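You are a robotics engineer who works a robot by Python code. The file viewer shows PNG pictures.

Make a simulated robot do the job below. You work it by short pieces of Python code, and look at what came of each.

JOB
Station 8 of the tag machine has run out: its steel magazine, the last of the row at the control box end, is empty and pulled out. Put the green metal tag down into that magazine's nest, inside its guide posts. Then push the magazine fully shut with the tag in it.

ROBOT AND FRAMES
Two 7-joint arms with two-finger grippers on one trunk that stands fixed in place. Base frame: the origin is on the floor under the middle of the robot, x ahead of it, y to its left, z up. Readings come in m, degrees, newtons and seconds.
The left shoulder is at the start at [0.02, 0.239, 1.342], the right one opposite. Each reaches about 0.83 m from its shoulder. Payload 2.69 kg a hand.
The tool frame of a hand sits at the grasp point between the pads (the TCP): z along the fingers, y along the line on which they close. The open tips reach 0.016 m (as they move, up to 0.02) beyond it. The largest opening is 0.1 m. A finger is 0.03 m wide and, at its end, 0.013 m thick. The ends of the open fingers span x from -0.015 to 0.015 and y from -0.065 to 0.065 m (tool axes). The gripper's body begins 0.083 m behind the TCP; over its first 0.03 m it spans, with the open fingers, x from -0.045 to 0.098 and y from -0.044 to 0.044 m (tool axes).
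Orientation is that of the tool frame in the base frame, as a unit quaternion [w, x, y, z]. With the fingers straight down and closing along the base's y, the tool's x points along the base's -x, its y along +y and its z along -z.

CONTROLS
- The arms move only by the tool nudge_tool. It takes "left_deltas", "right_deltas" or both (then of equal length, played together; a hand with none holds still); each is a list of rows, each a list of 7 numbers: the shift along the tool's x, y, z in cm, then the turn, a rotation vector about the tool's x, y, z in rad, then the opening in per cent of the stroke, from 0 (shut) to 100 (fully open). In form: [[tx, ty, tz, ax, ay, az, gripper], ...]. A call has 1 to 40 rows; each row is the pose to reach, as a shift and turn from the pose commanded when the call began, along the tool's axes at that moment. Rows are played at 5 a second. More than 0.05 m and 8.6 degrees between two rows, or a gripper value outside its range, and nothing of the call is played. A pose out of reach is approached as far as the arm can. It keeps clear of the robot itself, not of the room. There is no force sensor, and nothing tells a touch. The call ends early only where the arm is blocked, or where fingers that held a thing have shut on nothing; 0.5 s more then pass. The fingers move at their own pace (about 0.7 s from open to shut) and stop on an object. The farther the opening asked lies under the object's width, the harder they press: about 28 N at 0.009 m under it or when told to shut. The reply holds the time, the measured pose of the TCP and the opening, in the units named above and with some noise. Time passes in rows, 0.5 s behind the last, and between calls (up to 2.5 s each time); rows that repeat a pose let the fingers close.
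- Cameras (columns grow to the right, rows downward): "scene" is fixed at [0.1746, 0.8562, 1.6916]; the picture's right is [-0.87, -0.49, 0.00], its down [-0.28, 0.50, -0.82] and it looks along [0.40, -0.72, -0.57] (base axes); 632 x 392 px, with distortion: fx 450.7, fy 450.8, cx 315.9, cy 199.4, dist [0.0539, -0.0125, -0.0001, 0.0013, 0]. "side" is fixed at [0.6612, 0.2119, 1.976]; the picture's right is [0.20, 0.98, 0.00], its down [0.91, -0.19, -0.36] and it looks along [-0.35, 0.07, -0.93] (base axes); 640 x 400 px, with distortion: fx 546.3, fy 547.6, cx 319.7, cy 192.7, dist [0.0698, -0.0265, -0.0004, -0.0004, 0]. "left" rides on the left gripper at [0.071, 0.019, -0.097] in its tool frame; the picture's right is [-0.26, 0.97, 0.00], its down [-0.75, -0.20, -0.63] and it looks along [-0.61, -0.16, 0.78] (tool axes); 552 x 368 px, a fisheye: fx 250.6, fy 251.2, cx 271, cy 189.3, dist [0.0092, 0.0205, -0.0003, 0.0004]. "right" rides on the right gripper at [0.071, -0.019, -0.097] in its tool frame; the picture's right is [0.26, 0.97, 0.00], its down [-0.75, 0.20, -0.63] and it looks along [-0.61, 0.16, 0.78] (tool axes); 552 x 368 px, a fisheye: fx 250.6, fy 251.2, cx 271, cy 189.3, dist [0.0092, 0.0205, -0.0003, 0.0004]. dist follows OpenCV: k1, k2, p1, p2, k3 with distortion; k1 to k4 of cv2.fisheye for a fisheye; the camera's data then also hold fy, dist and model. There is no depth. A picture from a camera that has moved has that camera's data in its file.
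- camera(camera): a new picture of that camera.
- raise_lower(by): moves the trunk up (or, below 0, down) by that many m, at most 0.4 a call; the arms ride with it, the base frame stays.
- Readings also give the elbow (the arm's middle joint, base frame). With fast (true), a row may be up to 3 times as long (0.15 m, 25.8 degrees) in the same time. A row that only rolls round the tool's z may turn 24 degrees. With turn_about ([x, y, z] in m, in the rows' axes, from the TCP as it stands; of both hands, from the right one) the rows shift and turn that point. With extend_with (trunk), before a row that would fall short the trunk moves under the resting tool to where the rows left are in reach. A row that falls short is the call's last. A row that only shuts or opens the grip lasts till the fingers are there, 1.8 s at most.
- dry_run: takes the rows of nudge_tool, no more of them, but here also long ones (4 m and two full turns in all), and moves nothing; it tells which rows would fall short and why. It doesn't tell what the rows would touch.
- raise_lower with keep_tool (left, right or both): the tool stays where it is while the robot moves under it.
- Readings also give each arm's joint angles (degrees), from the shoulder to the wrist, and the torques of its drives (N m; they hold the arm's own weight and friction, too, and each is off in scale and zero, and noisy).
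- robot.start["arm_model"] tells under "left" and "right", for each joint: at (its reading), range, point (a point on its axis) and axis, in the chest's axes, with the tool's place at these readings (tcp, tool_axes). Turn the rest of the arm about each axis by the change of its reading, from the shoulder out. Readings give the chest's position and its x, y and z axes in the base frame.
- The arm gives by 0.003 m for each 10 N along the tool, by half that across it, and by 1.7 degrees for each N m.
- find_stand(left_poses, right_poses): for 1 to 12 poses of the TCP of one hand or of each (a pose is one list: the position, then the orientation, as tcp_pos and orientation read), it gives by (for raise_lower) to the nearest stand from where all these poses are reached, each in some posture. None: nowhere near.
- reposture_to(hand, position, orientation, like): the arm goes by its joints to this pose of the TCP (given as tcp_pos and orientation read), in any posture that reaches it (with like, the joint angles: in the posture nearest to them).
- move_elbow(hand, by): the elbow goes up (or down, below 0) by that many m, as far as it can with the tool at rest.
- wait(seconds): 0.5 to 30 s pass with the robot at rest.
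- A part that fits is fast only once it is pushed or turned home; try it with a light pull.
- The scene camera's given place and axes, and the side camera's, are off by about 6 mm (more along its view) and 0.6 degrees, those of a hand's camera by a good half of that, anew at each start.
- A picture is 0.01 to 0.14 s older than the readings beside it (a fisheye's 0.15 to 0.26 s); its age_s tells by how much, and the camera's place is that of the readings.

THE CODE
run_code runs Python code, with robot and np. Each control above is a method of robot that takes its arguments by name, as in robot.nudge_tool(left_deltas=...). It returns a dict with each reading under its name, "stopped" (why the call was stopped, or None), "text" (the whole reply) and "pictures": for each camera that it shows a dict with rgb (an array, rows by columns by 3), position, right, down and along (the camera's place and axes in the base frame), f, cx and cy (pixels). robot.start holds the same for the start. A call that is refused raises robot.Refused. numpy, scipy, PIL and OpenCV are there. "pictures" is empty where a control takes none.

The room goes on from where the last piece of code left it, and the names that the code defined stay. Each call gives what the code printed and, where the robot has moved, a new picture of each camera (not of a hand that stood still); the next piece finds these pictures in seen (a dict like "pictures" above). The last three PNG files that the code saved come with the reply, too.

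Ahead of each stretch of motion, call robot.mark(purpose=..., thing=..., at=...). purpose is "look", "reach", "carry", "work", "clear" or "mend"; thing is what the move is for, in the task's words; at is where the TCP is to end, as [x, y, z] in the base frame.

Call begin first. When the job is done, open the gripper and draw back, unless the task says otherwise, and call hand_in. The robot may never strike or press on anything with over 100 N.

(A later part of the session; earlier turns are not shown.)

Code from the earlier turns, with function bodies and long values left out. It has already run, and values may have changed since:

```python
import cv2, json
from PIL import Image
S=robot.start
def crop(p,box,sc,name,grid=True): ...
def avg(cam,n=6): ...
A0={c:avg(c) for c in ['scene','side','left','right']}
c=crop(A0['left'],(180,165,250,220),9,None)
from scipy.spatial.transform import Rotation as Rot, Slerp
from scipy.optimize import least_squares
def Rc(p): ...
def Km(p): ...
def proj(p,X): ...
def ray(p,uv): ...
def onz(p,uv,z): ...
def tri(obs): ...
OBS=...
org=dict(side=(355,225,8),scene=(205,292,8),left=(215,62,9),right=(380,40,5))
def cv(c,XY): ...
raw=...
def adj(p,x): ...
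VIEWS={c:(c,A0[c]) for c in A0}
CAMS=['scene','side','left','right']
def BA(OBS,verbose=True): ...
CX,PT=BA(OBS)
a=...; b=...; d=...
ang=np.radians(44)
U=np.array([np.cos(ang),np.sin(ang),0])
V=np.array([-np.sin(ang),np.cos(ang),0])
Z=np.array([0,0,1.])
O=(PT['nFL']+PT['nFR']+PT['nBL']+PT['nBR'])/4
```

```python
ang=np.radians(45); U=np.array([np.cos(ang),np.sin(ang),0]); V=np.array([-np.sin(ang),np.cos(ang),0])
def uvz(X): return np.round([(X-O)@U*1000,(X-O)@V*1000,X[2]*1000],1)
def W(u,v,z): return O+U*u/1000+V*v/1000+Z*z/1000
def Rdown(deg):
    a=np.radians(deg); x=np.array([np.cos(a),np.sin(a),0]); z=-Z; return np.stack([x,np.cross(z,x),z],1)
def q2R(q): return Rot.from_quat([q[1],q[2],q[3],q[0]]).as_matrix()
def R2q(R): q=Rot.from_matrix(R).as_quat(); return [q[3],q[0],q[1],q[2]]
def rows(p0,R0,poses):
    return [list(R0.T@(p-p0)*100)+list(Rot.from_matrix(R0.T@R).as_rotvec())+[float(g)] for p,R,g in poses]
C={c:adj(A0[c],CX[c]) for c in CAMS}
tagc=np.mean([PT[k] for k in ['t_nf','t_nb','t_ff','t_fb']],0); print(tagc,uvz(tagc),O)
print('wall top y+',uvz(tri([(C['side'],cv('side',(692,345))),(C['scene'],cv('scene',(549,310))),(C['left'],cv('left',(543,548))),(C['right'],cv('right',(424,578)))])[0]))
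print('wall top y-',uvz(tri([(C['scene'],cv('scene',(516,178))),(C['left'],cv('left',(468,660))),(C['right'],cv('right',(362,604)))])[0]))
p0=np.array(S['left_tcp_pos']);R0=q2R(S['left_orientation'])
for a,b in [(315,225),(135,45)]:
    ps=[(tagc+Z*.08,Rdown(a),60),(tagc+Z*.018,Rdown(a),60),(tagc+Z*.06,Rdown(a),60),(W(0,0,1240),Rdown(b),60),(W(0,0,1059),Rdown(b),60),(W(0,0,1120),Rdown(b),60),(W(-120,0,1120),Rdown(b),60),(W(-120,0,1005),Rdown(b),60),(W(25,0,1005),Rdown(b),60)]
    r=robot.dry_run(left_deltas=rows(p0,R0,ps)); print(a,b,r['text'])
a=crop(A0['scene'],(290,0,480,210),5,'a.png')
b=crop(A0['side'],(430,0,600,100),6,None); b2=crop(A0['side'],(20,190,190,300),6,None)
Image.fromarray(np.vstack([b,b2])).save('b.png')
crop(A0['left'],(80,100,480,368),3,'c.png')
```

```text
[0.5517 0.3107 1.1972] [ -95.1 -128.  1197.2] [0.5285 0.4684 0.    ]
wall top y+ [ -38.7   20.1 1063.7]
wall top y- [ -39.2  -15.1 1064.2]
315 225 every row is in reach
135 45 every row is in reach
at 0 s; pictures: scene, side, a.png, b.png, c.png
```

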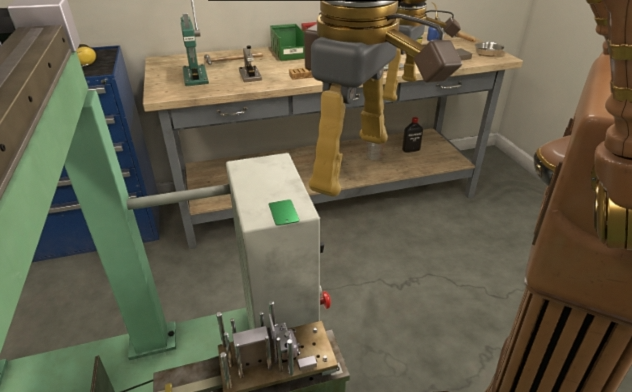

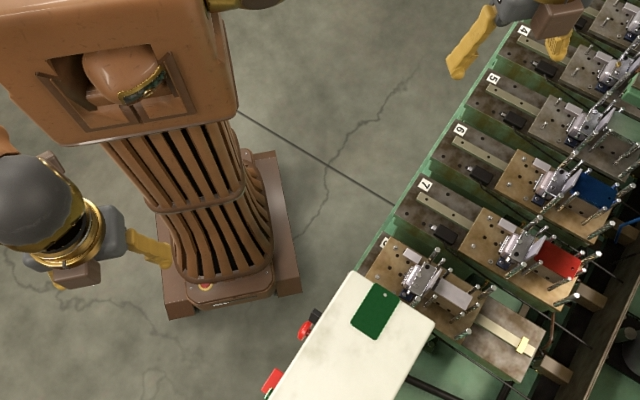

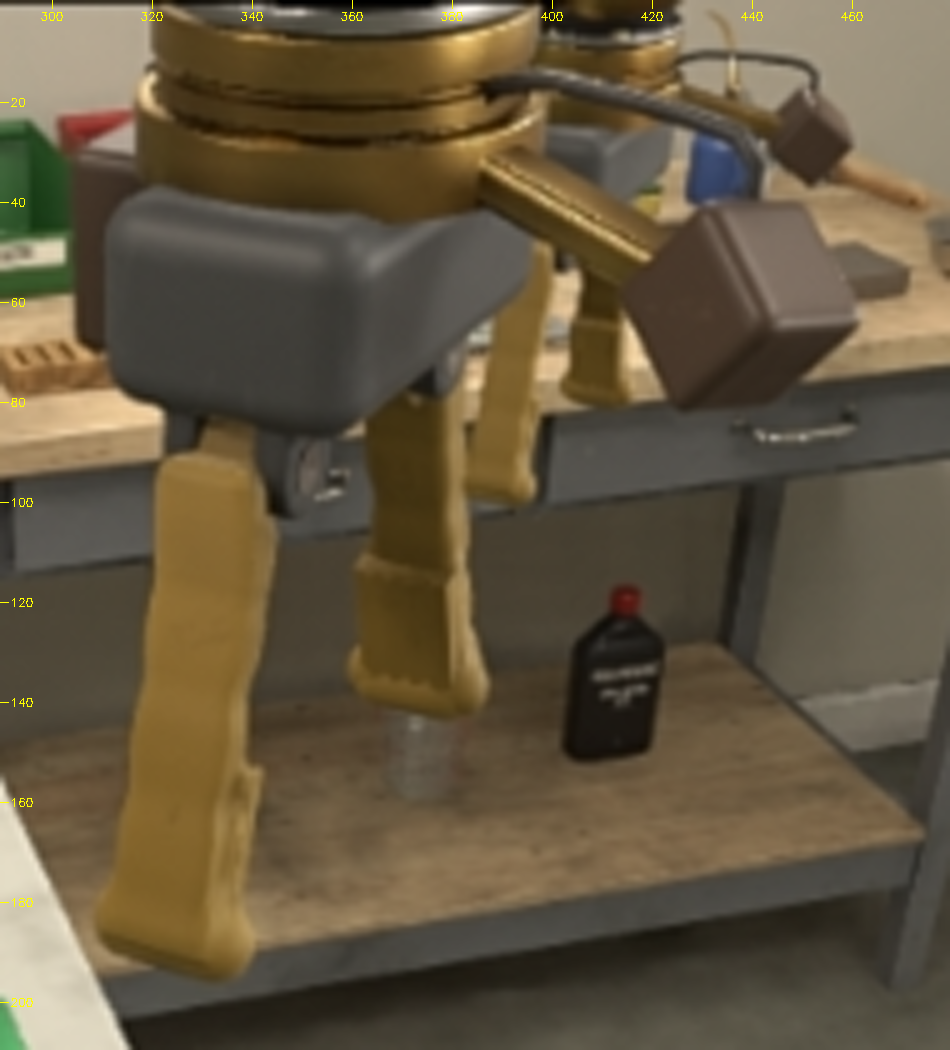

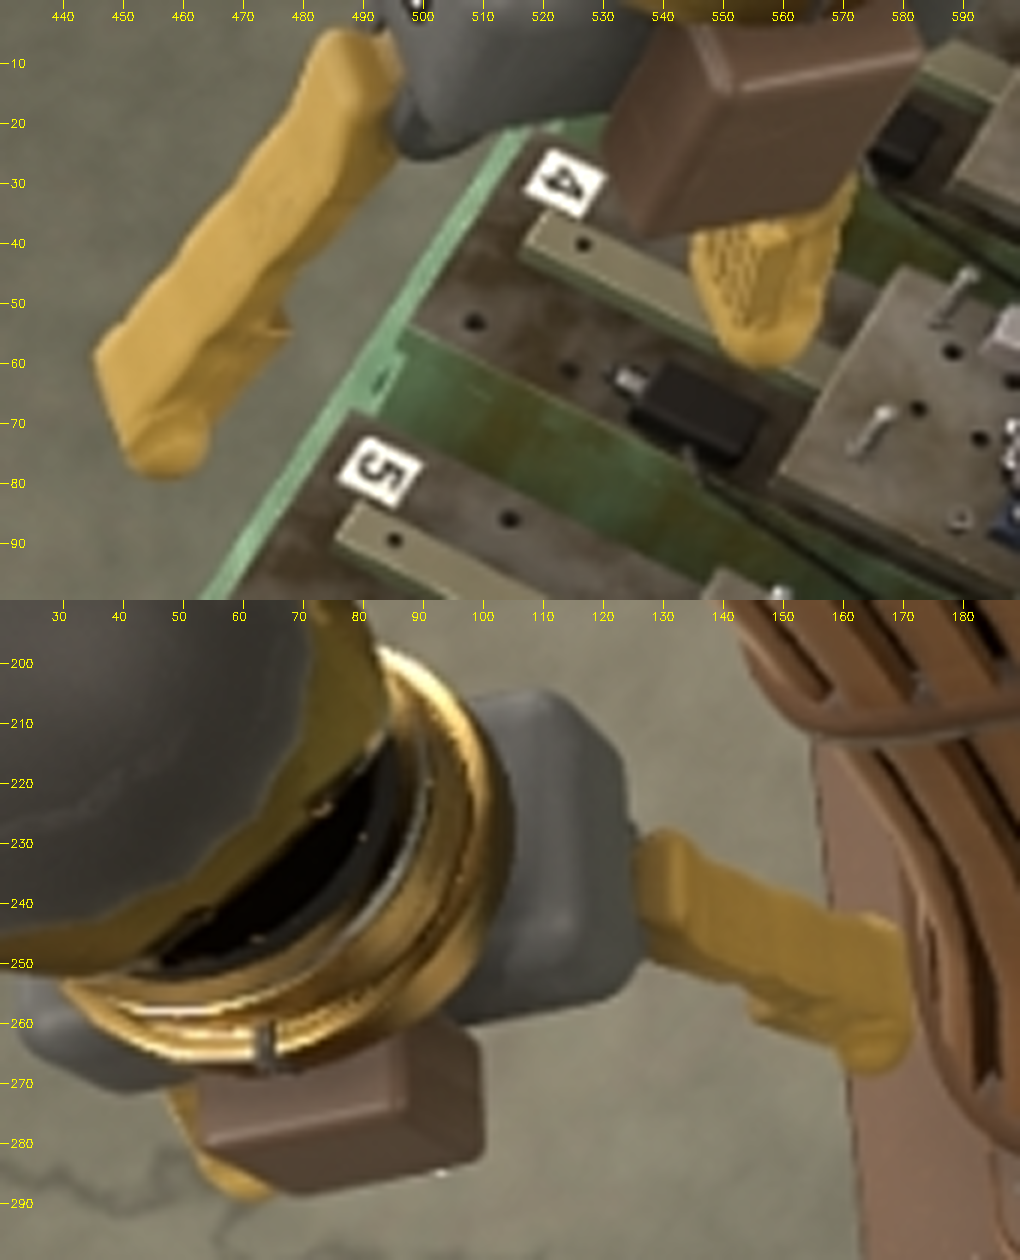

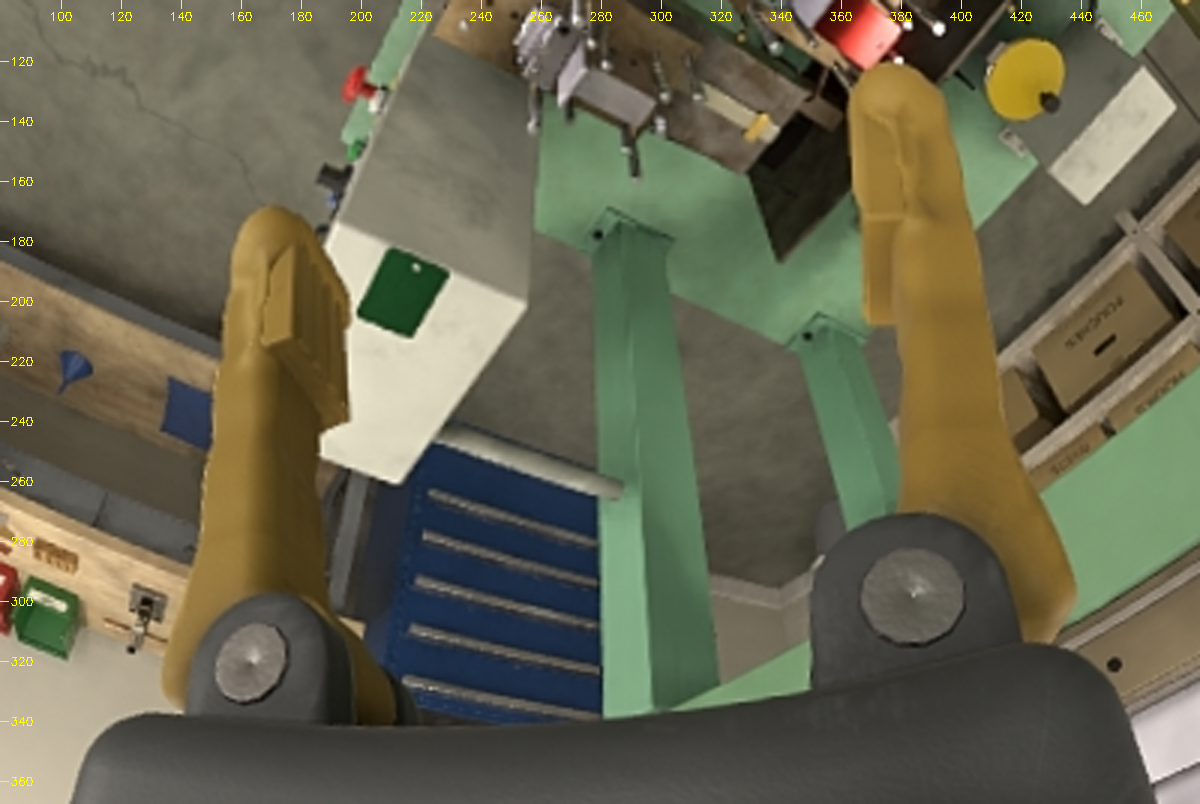

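```python
def intool(p,pos,R):
    q=dict(p); q['position']=R.T@(p['position']-pos)
    for k in ['right','down','along']: q[k]=R.T@p[k]
    return q
Lt=intool(C['left'],p0,R0); St=intool(C['scene'],p0,R0); Dt=intool(C['side'],p0,R0)
print(Lt['position'],Rc(Lt).T)
def onax(p,uv,ax,val):
    o,d=ray(p,uv); return (o+d*(val-o[ax])/d[ax])
a=crop(A0['left'],(350,112,415,217),9,None); b=crop(A0['left'],(145,155,210,260),9,None)
def enh(im,g=2.0):
    l=cv2.cvtColor(im,cv2.COLOR_RGB2LAB); l[...,0]=cv2.createCLAHE(g,(3,3)).apply(l[...,0]); return cv2.cvtColor(l,cv2.COLOR_LAB2RGB)
Image.fromarray(enh(np.hstack([b,a]),3)).save('a.png')
Image.fromarray(enh(crop(A0['scene'],(300,100,400,205),10,None),3)).save('b.png')
a=crop(A0['side'],(438,30,493,88),11,None); b=crop(A0['side'],(530,15,585,73),11,None)
Image.fromarray(enh(np.hstack([a,b]),3)).save('c.png')
```

```text
[ 0.073   0.0192 -0.0985] [[-0.261   0.9653 -0.0005]
 [-0.7494 -0.2029 -0.6302]
 [-0.6085 -0.1641  0.7764]]
at 0 s; pictures: a.png, b.png, c.png
```

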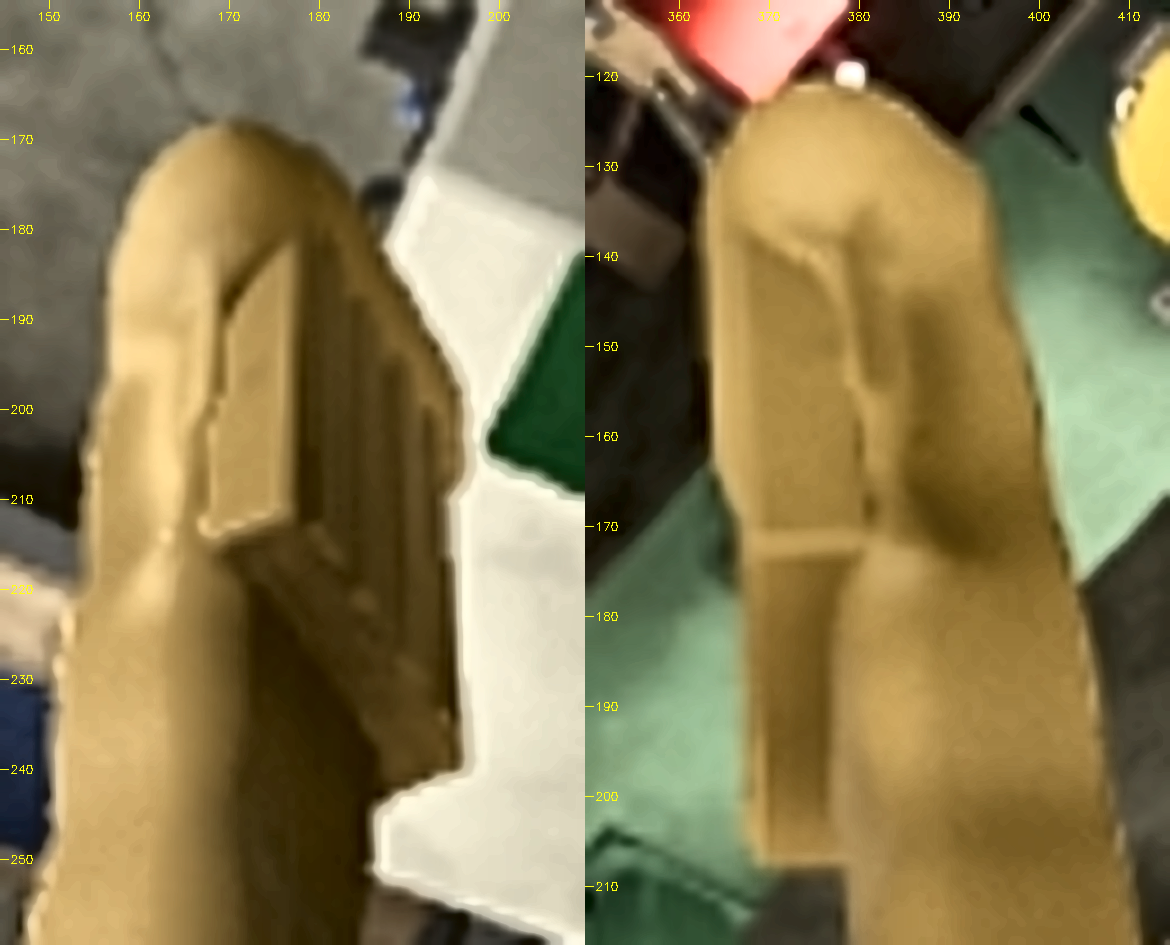

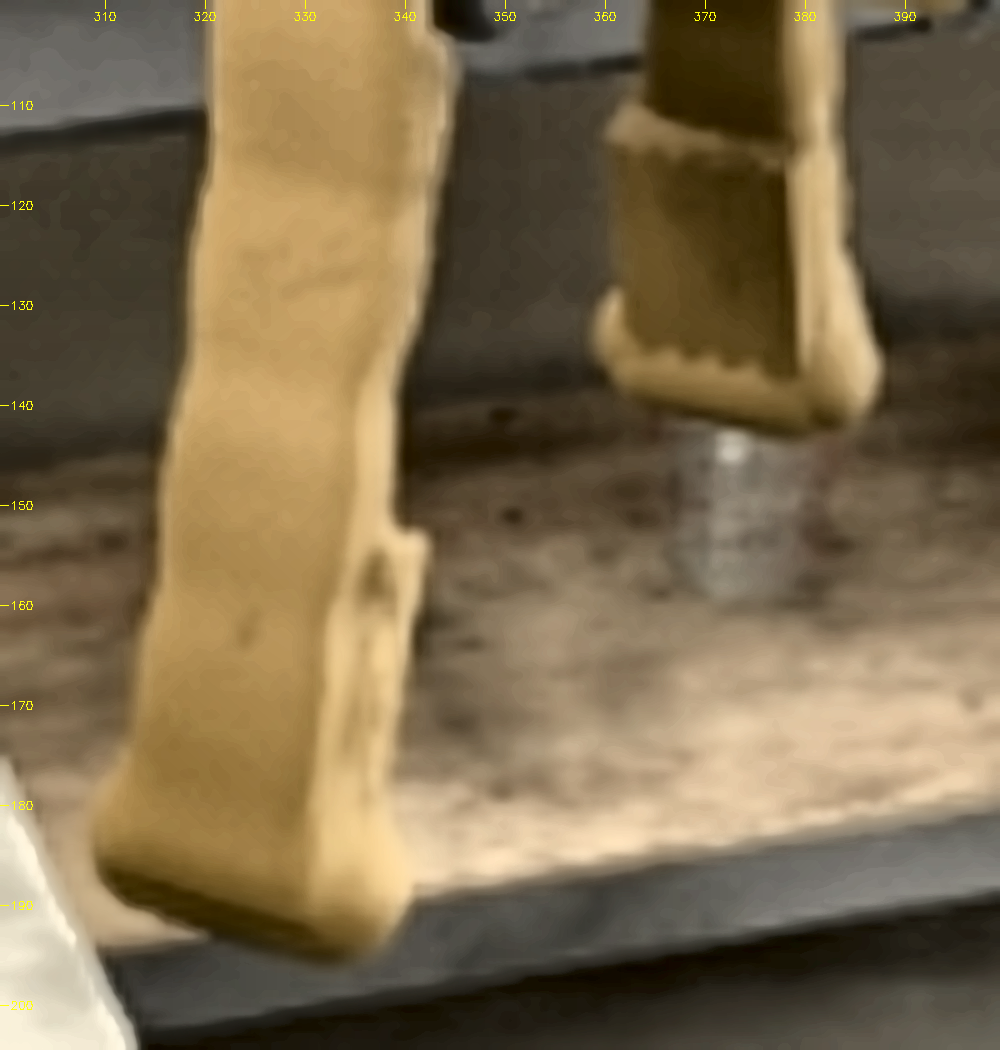

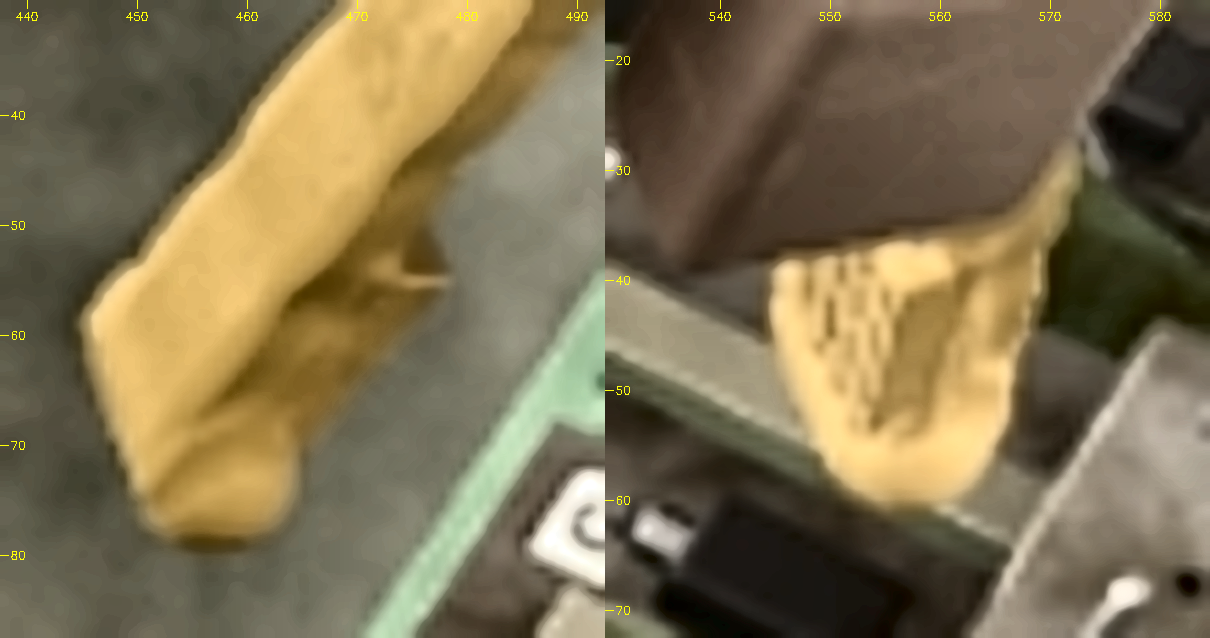

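```python
print('pad distal x+',*tri([(Lt,(177.3,181)),(St,(379.5,137.5))]))
print('pad prox x+',*tri([(Lt,(176.7,211.5)),(St,(378.2,116.3))]))
print('pad prox x-',*tri([(Lt,(195.5,240)),(St,(360.3,113.5)),(Dt,(478.5,55))]))
print('pivot +y',*tri([(Lt,(80+912/3-.5,100+597/3-.5)),(St,(290+312/5-.5,470/5-.5))]))
print('pivot -y',*tri([(Lt,(80+250/3-.5,100+662/3-.5)),(St,(290+456/5-.5,358/5-.5))]))
print('ball -y x+',*tri([(Lt,(170.5,179)),(St,(382,137.5))]))
print('ball +y x+',*tri([(Lt,(377.5,135)),(St,(333.3,188.3))]))
# outline overlay of a capsule
def overlay(p,box,sc,pts,col=(255,0,0),im=None,r=1):
    if im is None: im=crop(p,box,sc,None)
    for uv in proj(p,pts):
        cv2.circle(im,(int(round((uv[0]-box[0]+.5)*sc)),int(round((uv[1]-box[1]+.5)*sc))),r,col,-1)
    return im
def sph(p,c,r):
    d=c-p['position']; d/=np.linalg.norm(d); a=np.cross(d,[1,.1,0]);a/=np.linalg.norm(a);b=np.cross(d,a)
    return [c+r*(a*np.cos(t)+b*np.sin(t)) for t in np.linspace(0,6.28,30)]
cs=[np.array([sx*.009,sy*.058,.0095]) for sx in(1,-1) for sy in (1,-1)]
f=lambda p:np.vstack([sph(p,c,.0065) for c in cs])
Image.fromarray(np.hstack([overlay(Lt,(145,155,210,225),9,f(Lt)),overlay(Lt,(350,112,415,182),9,f(Lt))])).save('a.png')
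Image.fromarray(overlay(St,(300,100,400,205),8,f(St))).save('b.png')
a=crop(A0['scene'],(265,195,303,229),16,None); d=crop(A0['right'],(412,185,456,224),14,None)[:544]
Image.fromarray(np.hstack([a,d])).save('c.png')
print(A0['scene']['rgb'][218:229,282]); print(A0['scene']['rgb'][216:227,292])
```

```text
pad distal x+ [ 0.0093 -0.0528  0.0093] [[-0.5, -1.7], [-0.7, -0.6]]
pad prox x+ [ 0.0104 -0.0425 -0.0199] [[-0.1, -0.5], [-0.1, -0.2]]
pad prox x- [-0.0118 -0.0437 -0.0181] [[0.9, -1.2], [-1.2, -0.4], [-1.0, -0.8]]
pivot +y [ 0.0127  0.0319 -0.0728] [[0.1, -2.7], [-0.2, -0.8]]
pivot -y [ 0.0139 -0.0298 -0.0731] [[0.8, -2.1], [0.0, -0.8]]
ball -y x+ [ 0.0105 -0.0575  0.0113] [[-0.5, -1.6], [-0.7, -0.5]]
ball +y x+ [0.0088 0.0577 0.0112] [[-0.6, -2.6], [-1.1, -0.9]]
[[ 74 150  87]
 [ 75 151  88]
 [ 74 149  87]
 [ 74 149  87]
 [ 78 148  89]
 [ 77 131  82]
 [ 78 109  72]
 [123 132 108]
 [128 126 107]
 [124 119 101]
 [124 119 102]]
[[100 191 117]
 [101 193 118]
 [100 193 118]
 [102 194 119]
 [109 196 124]
 [114 186 125]
 [ 58 102  58]
 [109 124  97]
 [123 123 104]
 [120 115  98]
 [120 115  98]]
at 0 s; pictures: a.png, b.png, c.png
```

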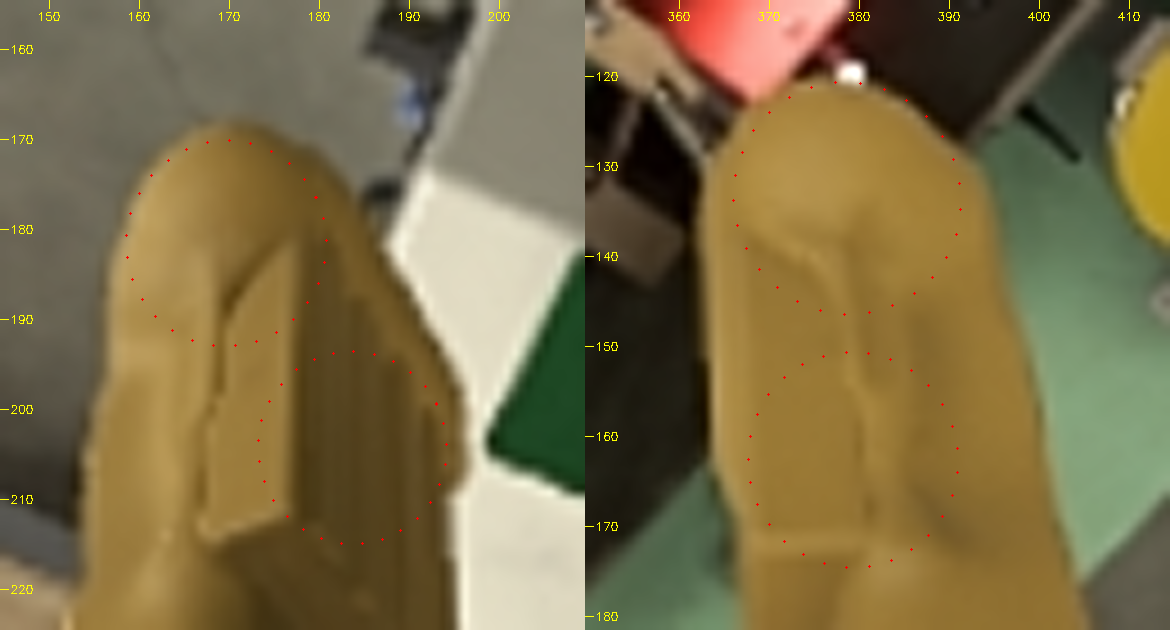

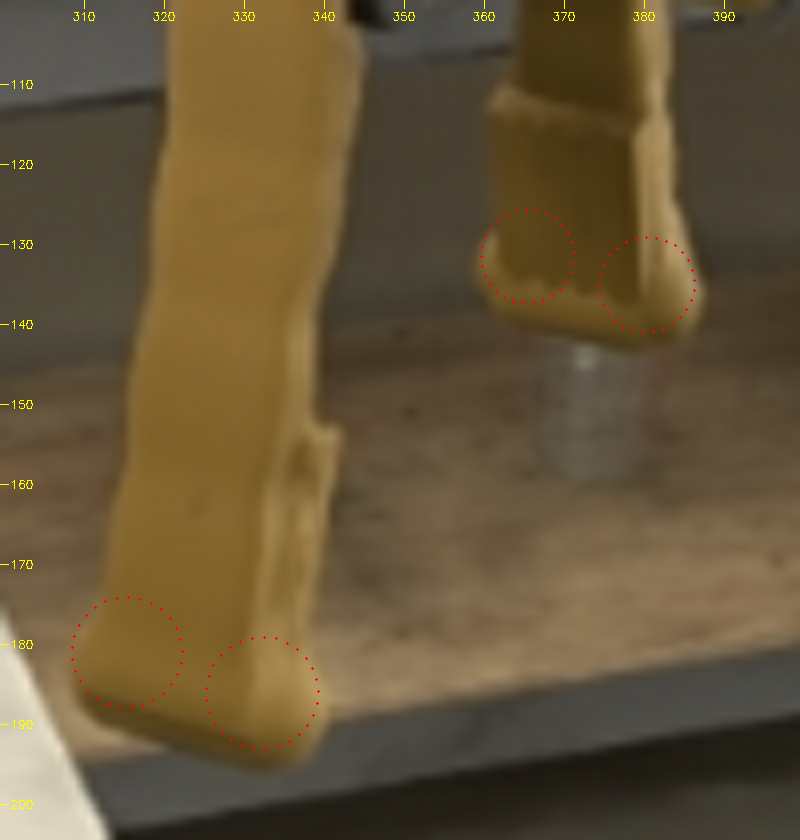

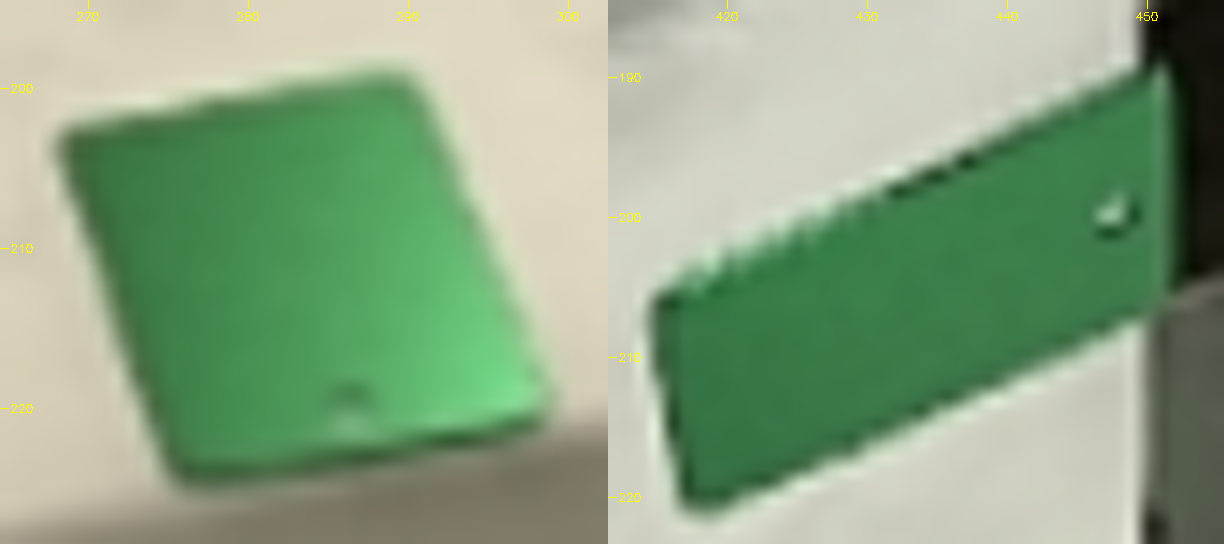

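```python
def T(**o):
    X,r=tri([(C[c],uv) for c,uv in o.items()]); return uvz(X),r
print('bolt',T(scene=(171,333),left=(278.5,177.5)))
print('rod at leg',T(scene=(128,203),left=(285,263)))
def onv(p,uv,v):
    o,d=ray(p,uv); return o+d*(v/1000-(o-O)@V)/(d@V)
def onu(p,uv,u):
    o,d=ray(p,uv); return o+d*(u/1000-(o-O)@U)/(d@U)
# beam lower front edge runs along V: intersect the two view planes in (u,z)
def uzline(p,uv):
    o,d=ray(p,uv); return np.array([(o-O)@U,o[2]]),np.array([d@U,d[2]])
for s_uv,l_uv in [((30,265),(470,255)),((5,335),(520,215)),((40,120),(500,268))]:
    o1,d1=uzline(C['scene'],s_uv);o2,d2=uzline(C['left'],l_uv)
    t=np.linalg.solve(np.stack([d1,-d2],1),o2-o1); print('beam edge u,z',o1+d1*t[0])
for n,uv in dict(nf=(319.5,218),nb=(243.5,232),ff=(289,153),fb=(226,161.5)).items(): print(n,uvz(onz(C['scene'],uv,1.195)))
for n,uv in dict(nf=(351,268),nb=(436,322.5)).items(): print(n,uvz(onz(C['side'],uv,1.195)))
for n,uv in dict(nf=(191,173),nb=(255,200.5)).items(): print(n,uvz(onz(C['left'],uv,1.195)))
for k in PT: print(k,uvz(PT[k]),end='; ')
crop(A0['side'],(440,100,640,330),5,'a.png')
```

```text
bolt (array([ 183.1, -319. ,  721.7]), [[0.4, 0.4], [0.1, 0.3]])
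rod at leg (array([ 192.7, -313.6, 1144.8]), [[0.3, 0.5], [0.0, 0.4]])
beam edge u,z [0.1806 1.4237]
beam edge u,z [0.1799 1.4259]
beam edge u,z [0.2047 1.4556]
nf [-154.1  -93.4 1195. ]
nb [ -17.  -92. 1195.]
ff [-155.2 -340.4 1195. ]
fb [ -15.9 -341.9 1195. ]
nf [-155.2  -94.8 1195. ]
nb [ -15.5  -95.2 1195. ]
nf [-155.2  -94.5 1195. ]
nb [ -18.6  -94.  1195. ]
hole [ -95.  -101.5 1196.9]; t_nf [-116.6  -93.5 1196.6]; t_nb [ -73.7  -93.2 1197.4]; t_ff [-116.4 -162.5 1197.4]; t_fb [ -73.7 -162.8 1197.3]; h1 [-115.7   -2.2  971.4]; h2 [-115.5   26.2  971.4]; h3 [-92.5  -2.4 971.3]; h4 [-92.4  25.9 971.1]; s1 [-125.8  -29.7  976.2]; s2 [-125.9   36.3  977.7]; pFL [-144.9   51.7  970.1]; pFR [-145.2  -50.3  971.6]; A [ -60.8   46.4 1059.2]; B [ -43.7   36.4 1059.1]; C [ -25.7   27.3 1058.6]; D [  25.    27.7 1058. ]; E [  48.1   40.6 1058.5]; F [  39.2    1.4 1056.6]; G [  25.5  -26.9 1057.5]; H [  46.6  -45.7 1058.4]; I [ -25.8  -26.4 1058.5]; J [ -47.6  -45.4 1058.4]; nFL [ -29.4   13.2 1040. ]; nFR [ -29.7  -13.2 1039. ]; nBL [  29.5   13.7 1038.6]; nBR [  29.6  -13.7 1037.5]; b1 [-107.3   45.6  983.2]; b2 [-76.2  46.1 982.1]; b3 [-75.9  30.  982.9]; b4 [-107.4   30.   982. ]; 7h1 [  5.3 148.1 970. ]; 7h3 [ 28.3 148.3 969.6]; 7s1 [ -5.8 120.  974.1]; 7pFR [-25.3  99.9 966.8]; baseFL [-165.3   60.8  944.5];
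at 0 s; pictures: a.png
```

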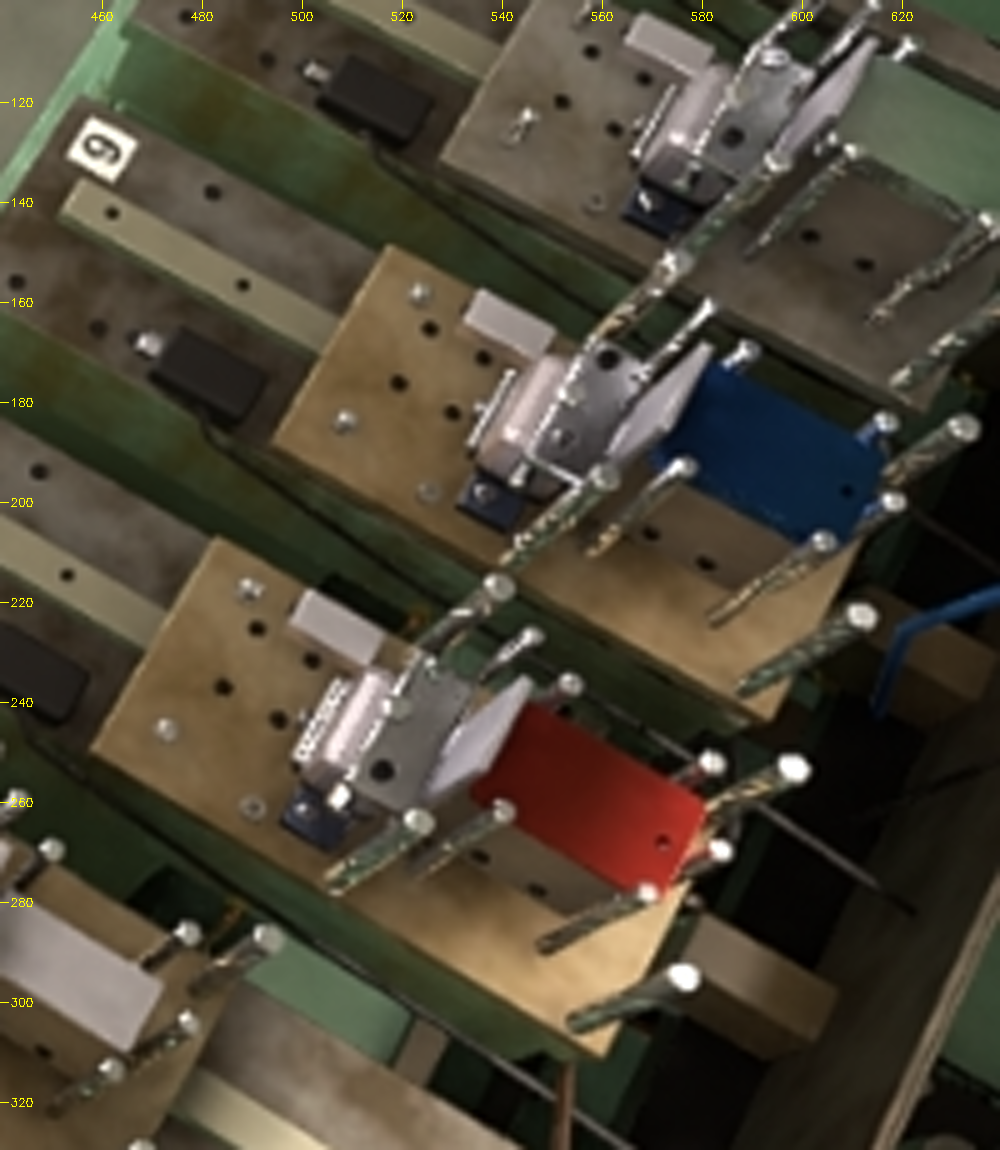

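```python
AM=S['arm_model']['left']; chest=np.array(S['chest position']); CR=np.array(S['chest axes']).T
def fk(q):
    R=np.eye(3);t=np.zeros(3);pts=[]
    for i in range(7):
        p=np.array(AM['point'][i]);a=np.array(AM['axis'][i]);Ri=Rot.from_rotvec(a*np.radians(q[i]-AM['at'][i])).as_matrix()
        pts.append(chest+CR@(R@p+t)); t=R@(p-Ri@p)+t;R=R@Ri
    return chest+CR@(R@np.array(AM['tcp'])+t),CR@R@np.array(AM['tool_axes']).T,pts
q0=np.array(S['left_joint angles']); print(fk(q0)[:2])
rng=np.array(AM['range'])
def ik(p,R,q):
    def f(x):
        P,RR,_=fk(x); return np.r_[(P-p)*1000,Rot.from_matrix(RR.T@R).as_rotvec()*300,(x-q)*.02]
    return least_squares(f,np.clip(q,rng[:,0]+.1,rng[:,1]-.1),bounds=(rng[:,0],rng[:,1])).x
for a,b in [(315,225),(135,45)]:
    q=q0
    for p,R in [((p0+tagc)/2,Rdown((180+a)/2)),(tagc+Z*.018,Rdown(a)),(W(0,0,1240),Rdown(b)),(W(0,0,1059),Rdown(b)),(W(-120,0,1005),Rdown(b)),(W(25,0,1005),Rdown(b))]:
        q=ik(p,R,q); print(a,np.round(q),uvz(fk(q)[2][3]),uvz(fk(q)[2][5]),np.linalg.norm(fk(q)[0]-p).round(4))
```

```text
(array([0.3187, 0.4866, 1.4738]), array([[-0.9999,  0.0007,  0.0188],
       [ 0.0007,  1.    , -0.0005],
       [-0.0188, -0.0005, -0.9999]]))
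315 [138. -15. -54.  85.  41. -80.  17.] [-403.9   -2.6 1567.8] [-106.5    8.1 1537.6] 0.0
315 [117. -21. -55.  70.  57. -78.  97.] [-384.2  -68.3 1467. ] [ -94.9 -128.  1420.2] 0.0
315 [123.   4. -45.  60.  36. -75.   3.] [-292.4   31.2 1499.5] [   0.    -0.1 1445. ] 0.0
315 [107.   7. -38.  62.  42. -57.  -0.] [-260.5   17.5 1409.9] [   0.    -0.1 1264. ] 0.0
315 [114.  -0. -27.  94.  49. -33. -11.] [-298.   -10.9 1450.1] [-120.    -0.1 1210. ] 0.0
315 [ 95.  13. -35.  45.  41. -59.   4.] [-238.5   39.1 1346. ] [  25.    -0.1 1210. ] 0.0
135 [149.  -4. -35.  85.  21. -72. -59.] [-393.2   60.2 1605.4] [-106.6    8.2 1537.6] 0.0
135 [129.  -6. -23.  70.  24. -64. -67.] [-347.9   -6.4 1524.2] [ -95.1 -127.9 1420.2] 0.0
135 [ 132.   20.  -13.   60.   -4.  -69. -157.] [-267.4  109.4 1522.1] [   0.1    0.1 1445. ] 0.0
135 [ 114.   23.   -8.   62.   -2.  -50. -158.] [-229.8   89.8 1432.9] [   0.1    0.1 1264. ] 0.0
135 [ 120.   17.   -9.   94.    0.  -24. -154.] [-254.2   65.7 1469. ] [-119.8    0.  1210. ] 0.0
135 [ 100.   24.   -5.   45.    2.  -54. -161.] [-218.1   85.2 1361.9] [  25.1    0.1 1210. ] 0.0
at 0 s; pictures: none, as the robot has not moved
```

```python
cp=p0.copy(); cR=Rdown(180); cg=100.
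def ease(t): return t*t*(3-2*t)
def bez(P,s):
    P=[np.array(p,float) for p in P]
    while len(P)>1: P=[a*(1-s)+b*s for a,b in zip(P[:-1],P[1:])]
    return P[0]
def seg(ctrl,Ra,Rb,ga,gb,n):
    sl=Slerp([0,1],Rot.from_matrix([Ra,Rb])); out=[]
    for i in range(1,n+1):
        s=ease(i/n); out.append((bez(ctrl,s),sl(min(s,1)).as_matrix(),ga+(gb-ga)*s))
    return out
LOG=[]
def rep(r):
    p=np.array(r['left_tcp_pos']);R=q2R(r['left_orientation'])
    print('t',r['time_s'],'stopped',r['stopped'],'cmd',uvz(cp),'meas',uvz(p),'rot err deg',np.degrees(Rot.from_matrix(cR.T@R).as_rotvec()).round(2),'w',r['left_width'])
    print('  q',r['left_joint angles'],'tau',r['left_joint torques'],'chest',r['chest position'])
def play(poses,**kw):
    global cp,cR,cg,last
    rw=rows(cp,cR,poses)
    last=robot.nudge_tool(left_deltas=rw,**kw); cp,cR,cg=poses[-1]; LOG.append((cp.copy(),cR.copy(),cg,last)); rep(last)
    if last['stopped']: print(last['text'])
    return last
goal=W(-95.1,-128,1245)
ps=seg([cp,goal+Z*.09,goal],cR,Rdown(135),100,56,14)
print(robot.dry_run(left_deltas=rows(cp,cR,ps))['text'])
robot.mark(purpose='reach',thing='green metal tag',at=list(W(-95.1,-128,1215)))
r=play(ps); print(r['text'])
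```

```text
every row is in reach
t 4.4 stopped None cmd [ -95.1 -128.  1245. ] meas [ -97.2 -128.2 1245.7] rot err deg [ 0.42 -0.18  0.03] w 0.055
  q [136.6, -7.4, -23.9, 76.4, 24.2, -65.6, -68.6] tau [15.33, -0.87, -4.97, -6.26, 0.11, 0.03, 0.04] chest [0.0237, 0.0001, 1.3407]
time_s: 4.4
left_tcp_pos: [0.5504, 0.309, 1.2457]
left_orientation: [0.0, 0.383, 0.924, -0.004]
left_width: 0.055
left_joint angles: [136.6, -7.4, -23.9, 76.4, 24.2, -65.6, -68.6]
left_joint torques: [15.33, -0.87, -4.97, -6.26, 0.11, 0.03, 0.04]
left_elbow: [0.2594, 0.2125, 1.5565]
right_tcp_pos: [0.4581, 0.007, 1.3562]
right_orientation: [0.0, 0.0, 1.0, -0.002]
right_width: 0.1
right_joint angles: [150.8, -9.0, 36.0, 73.8, -11.1, -77.0, 38.1]
right_joint torques: [14.69, 7.48, 2.05, -6.39, -0.12, 0.06, 0.03]
right_elbow: [0.1926, -0.1701, 1.6055]
left joints allow a turn about the tool's z of: [140.0, -90.0]
trunk travel left (down, up): [-0.569, 0.121]
chest position: [0.0237, 0.0001, 1.3407]
chest axes: [[0.9999, 0.0003, -0.0172], [-0.0003, 1.0, 0.0], [0.0172, 0.0, 0.9999]]
at 4 s; pictures: scene, left, side
```

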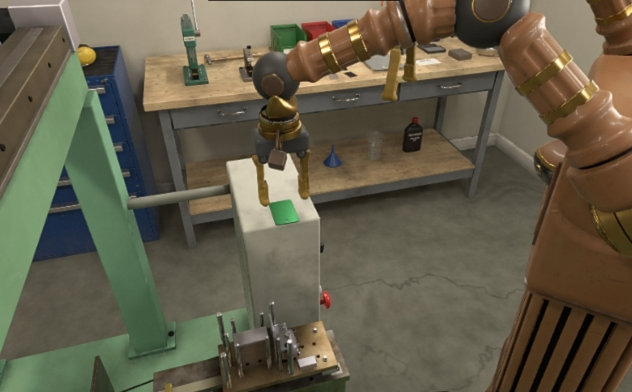

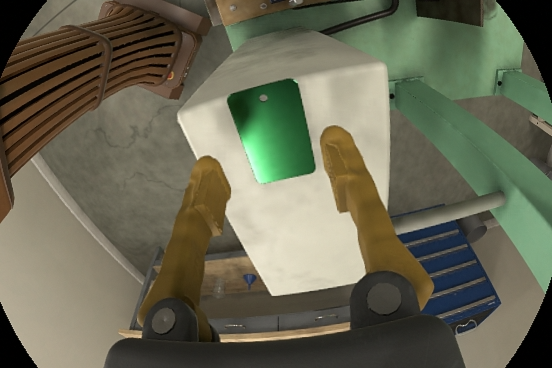

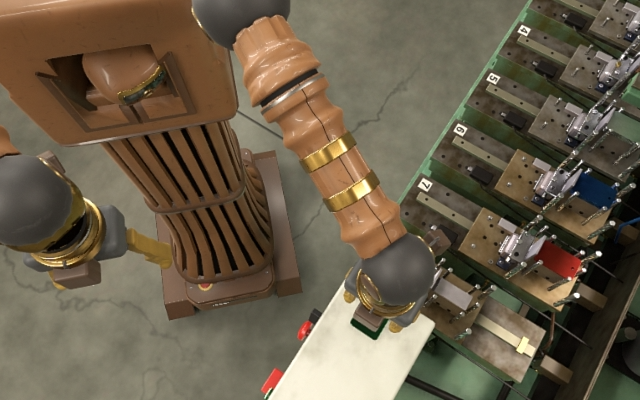

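```python
def snap(cams=('left',),n=6):
    out={};P=[];Q=[];Wd=[];Tq=[]
    for cam in cams:
        rs=[robot.camera(camera=cam) for i in range(n)]; ps=[r['pictures'][cam] for r in rs]
        p=dict(ps[-1]); p['rgb']=np.clip(np.mean([q['rgb'].astype(float) for q in ps],0)+.5,0,255).astype(np.uint8)
        for k in ['position','right','down','along']: p[k]=np.mean([q[k] for q in ps],0)
        out[cam]=p
        if cam=='left': print('cam pos sd mm',np.std([q['position'] for q in ps],0)*1000)
    out['r']=rs[-1]
    return out
A1=snap(('left','scene','side'))
print(A1['r'].keys()); print(A1['r']['text'])
print(fk(np.array(last['left_joint angles']))[:2])
crop(A1['left'],(170,50,400,250),5,'a.png')
crop(A1['scene'],(230,130,335,240),9,'b.png')
print(A1['left']['position'],seen['left']['position'])
```

```text
cam pos sd mm [0. 0. 0.]
dict_keys(['stopped', 'text', 'taken', 'pictures'])
taken
(array([0.5289, 0.3085, 1.2556]), array([[-0.706 ,  0.7081,  0.0136],
       [ 0.7081,  0.7061, -0.0072],
       [-0.0147,  0.0045, -1.    ]]))
[0.5121 0.3746 1.3446] [0.5121 0.3746 1.3446]
at 4 s; pictures: a.png, b.png
```

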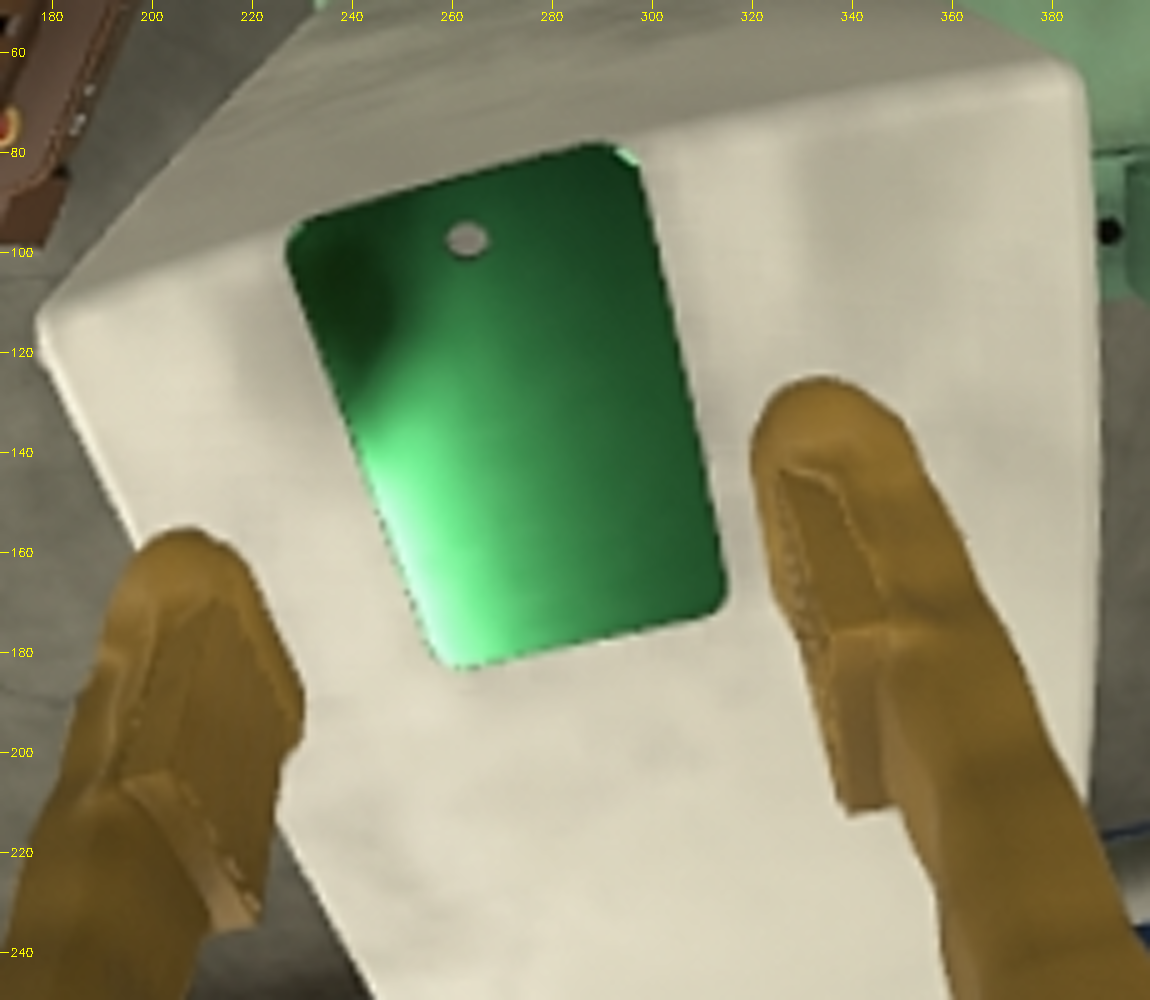

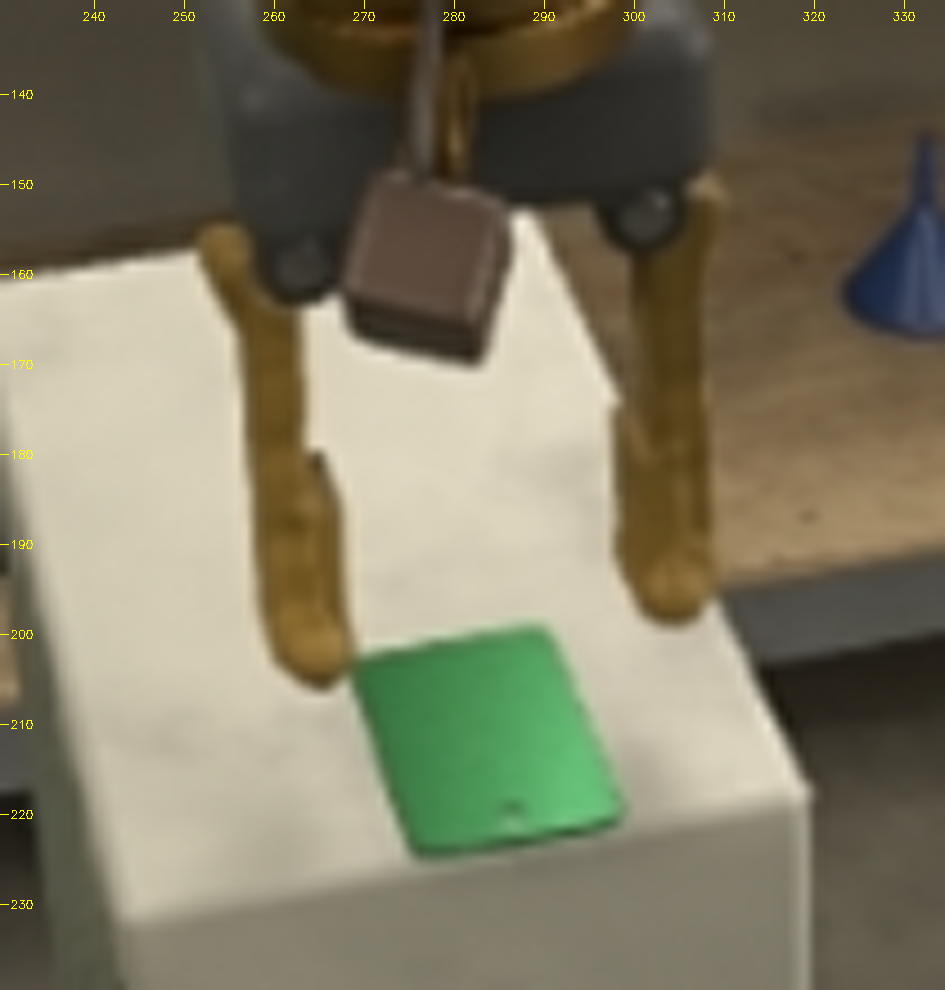

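```python
from scipy.ndimage import map_coordinates, gaussian_filter1d
def edge_at(rgb,uv,nrm,h=3.5):
    t=np.arange(-h,h+.01,.1); xy=uv[None]+t[:,None]*nrm[None]
    pr=np.stack([map_coordinates(rgb[...,c],[xy[:,1],xy[:,0]],order=1) for c in range(3)],1)
    g=np.linalg.norm(gaussian_filter1d(pr,5,axis=0,order=1,mode='nearest'),axis=1); i=np.argmax(g)
    return xy[i],g[i]*10
def rect_edges(p,c,ax,ay,L,Wd,h=3.5,m=.006):
    rgb=p['rgb'].astype(float); out=[]
    for k,(n,t,a,b) in enumerate([(ax,ay,L,Wd),(-ax,ay,L,Wd),(ay,ax,Wd,L),(-ay,ax,Wd,L)]):
        for s in np.arange(-b/2+m,b/2-m,.0015):
            X=c+n*a/2+t*s; uv,u2=proj(p,[X,X+t*.001]); d=u2-uv; d/=np.linalg.norm(d)
            e,g=edge_at(rgb,uv,np.array([-d[1],d[0]]),h); out.append((k,s,e,g))
    return out
def fit_flat(p,c,yaw,L=.0693,Wd=.043,fixsize=False,keep=lambda k,s:True,h0=6):
    x=np.array([c[0],c[1],c[2],yaw,L,Wd])
    for h in (h0,2.5):
        ax=np.array([np.cos(x[3]),np.sin(x[3]),0]);ay=np.cross(Z,ax)
        E=[e for e in rect_edges(p,x[:3],ax,ay,x[4],x[5],h) if e[3]>8 and keep(e[0],e[1])]
        D=np.array([ray(p,e[2])[1] for e in E]);K=np.array([e[0] for e in E]);o=p['position']
        def f(y):
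            X=o+D*((y[2]-o[2])/D[:,2])[:,None]-y[:3]; a=np.array([np.cos(y[3]),np.sin(y[3]),0]);b=np.cross(Z,a)
            r=np.choose(K,[X@a-y[4]/2,-X@a-y[4]/2,X@b-y[5]/2,-X@b-y[5]/2])*1000
            return np.r_[r,([(y[4]-L)*1e5,(y[5]-Wd)*1e5] if fixsize else [(y[2]-c[2])*1e5])]
        s=least_squares(f,x,loss='soft_l1',f_scale=.15,x_scale=[.001,.001,.001,.02,.001,.001]);x=s.x
    return x,np.median(np.abs(s.fun)),E
L1=adj(A1['left'],CX['left'])
x,m,E=fit_flat(L1,tagc,np.radians(135)); print(uvz(x[:3]),np.degrees(x[3]),x[4:]*1000,m)
ax=np.array([np.cos(x[3]),np.sin(x[3]),0]);ay=np.cross(Z,ax)
VIEWS['L1']=('left',A1['left'])
for k,(a,b) in dict(t_nf=(1,1),t_nb=(1,-1),t_ff=(-1,1),t_fb=(-1,-1)).items(): OBS[k]['L1']=tuple(proj(L1,x[:3]+a*ax*x[4]/2+b*ay*x[5]/2)[0])
OBS['hole']['L1']=(170+466.5/5-.5,50+240/5-.5)
for c in ['side','scene','left','right']:
    y,m,E=fit_flat(C[c],tagc,np.radians(135),h0=2.5); print(c,uvz(y[:3]),np.degrees(y[3]),y[4:]*1000,m)
# nominal camera in tool frame
p1=np.array(last['left_tcp_pos']);R1=q2R(last['left_orientation'])
print(intool(A0['left'],p0,R0)['position'],intool(A1['left'],p1,R1)['position'],intool(A1['left'],cp,cR)['position'])
print(Rc(intool(A0['left'],p0,R0)).T,Rc(intool(A1['left'],p1,R1)).T,sep='\n')
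print('hole',[ (c,uvz(tri([(L1,OBS['hole']['L1']),(C[c],OBS['hole'][c])])[0])) for c in C])
print('ball+y',*[(uvz(a),b) for a,b in [tri([(L1,(334.3,139.3)),(C['scene'],(264.4,202.0))])]])
print('ball-y',*[(uvz(a),b) for a,b in [tri([(L1,(207,167.8)),(C['scene'],(304.6,194.8))])]])
print('piv-y',*[(uvz(a),b) for a,b in [tri([(L1,(80+250/3-.5,100+662/3-.5)),(C['scene'],(301,153.3))])]])
print('piv+y',*[(uvz(a),b) for a,b in [tri([(L1,(80+912/3-.5,100+597/3-.5)),(C['scene'],(262.5,158.8))])]])
```

```text
[ -96.4 -127.8 1197.2] 135.24004387230912 [72.2312 44.9154] 0.10100017387833227
side [ -94.9 -128.4 1197.2] 134.79699468444295 [69.6871 43.2062] 0.11691814459608915
scene [ -95.1 -129.  1197.2] 135.29535534896803 [69.3241 44.3436] 0.19800802042770071
left [ -95.1 -128.6 1197.2] 134.98189226576963 [70.4995 43.5041] 0.19694969404807083
right [ -95.2 -128.4 1197.2] 135.17043332643397 [70.1981 44.9872] 0.21964736519920064
[ 0.0719  0.0194 -0.0968] [ 0.0732  0.0185 -0.0993] [ 0.0733  0.0172 -0.0996]
[[-0.2607  0.9654 -0.0006]
 [-0.7505 -0.203  -0.6289]
 [-0.6073 -0.1635  0.7775]]
[[-0.2601  0.9656 -0.0013]
 [-0.751  -0.2032 -0.6282]
 [-0.6069 -0.1624  0.778 ]]
hole [('scene', array([ -95.6,  -99.7, 1198.4])), ('side', array([ -95.9, -100.8, 1194.9])), ('left', array([ -95.8,  -98.8, 1200.3])), ('right', array([ -96.1, -100.9, 1197.1]))]
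ball+y (array([ -61.7, -121.5, 1229.4]), [[0.6, 0.2], [0.2, 0.1]])
ball-y (array([-133.8, -119.2, 1232.4]), [[-0.2, 0.2], [-0.1, 0.1]])
piv-y (array([-127.8, -113.1, 1321.6]), [[-0.3, -0.8], [-0.1, -0.1]])
piv+y (array([ -64.3, -119. , 1318.6]), [[0.6, -2.5], [0.1, -0.4]])
at 4 s; pictures: none, as the robot has not moved
```

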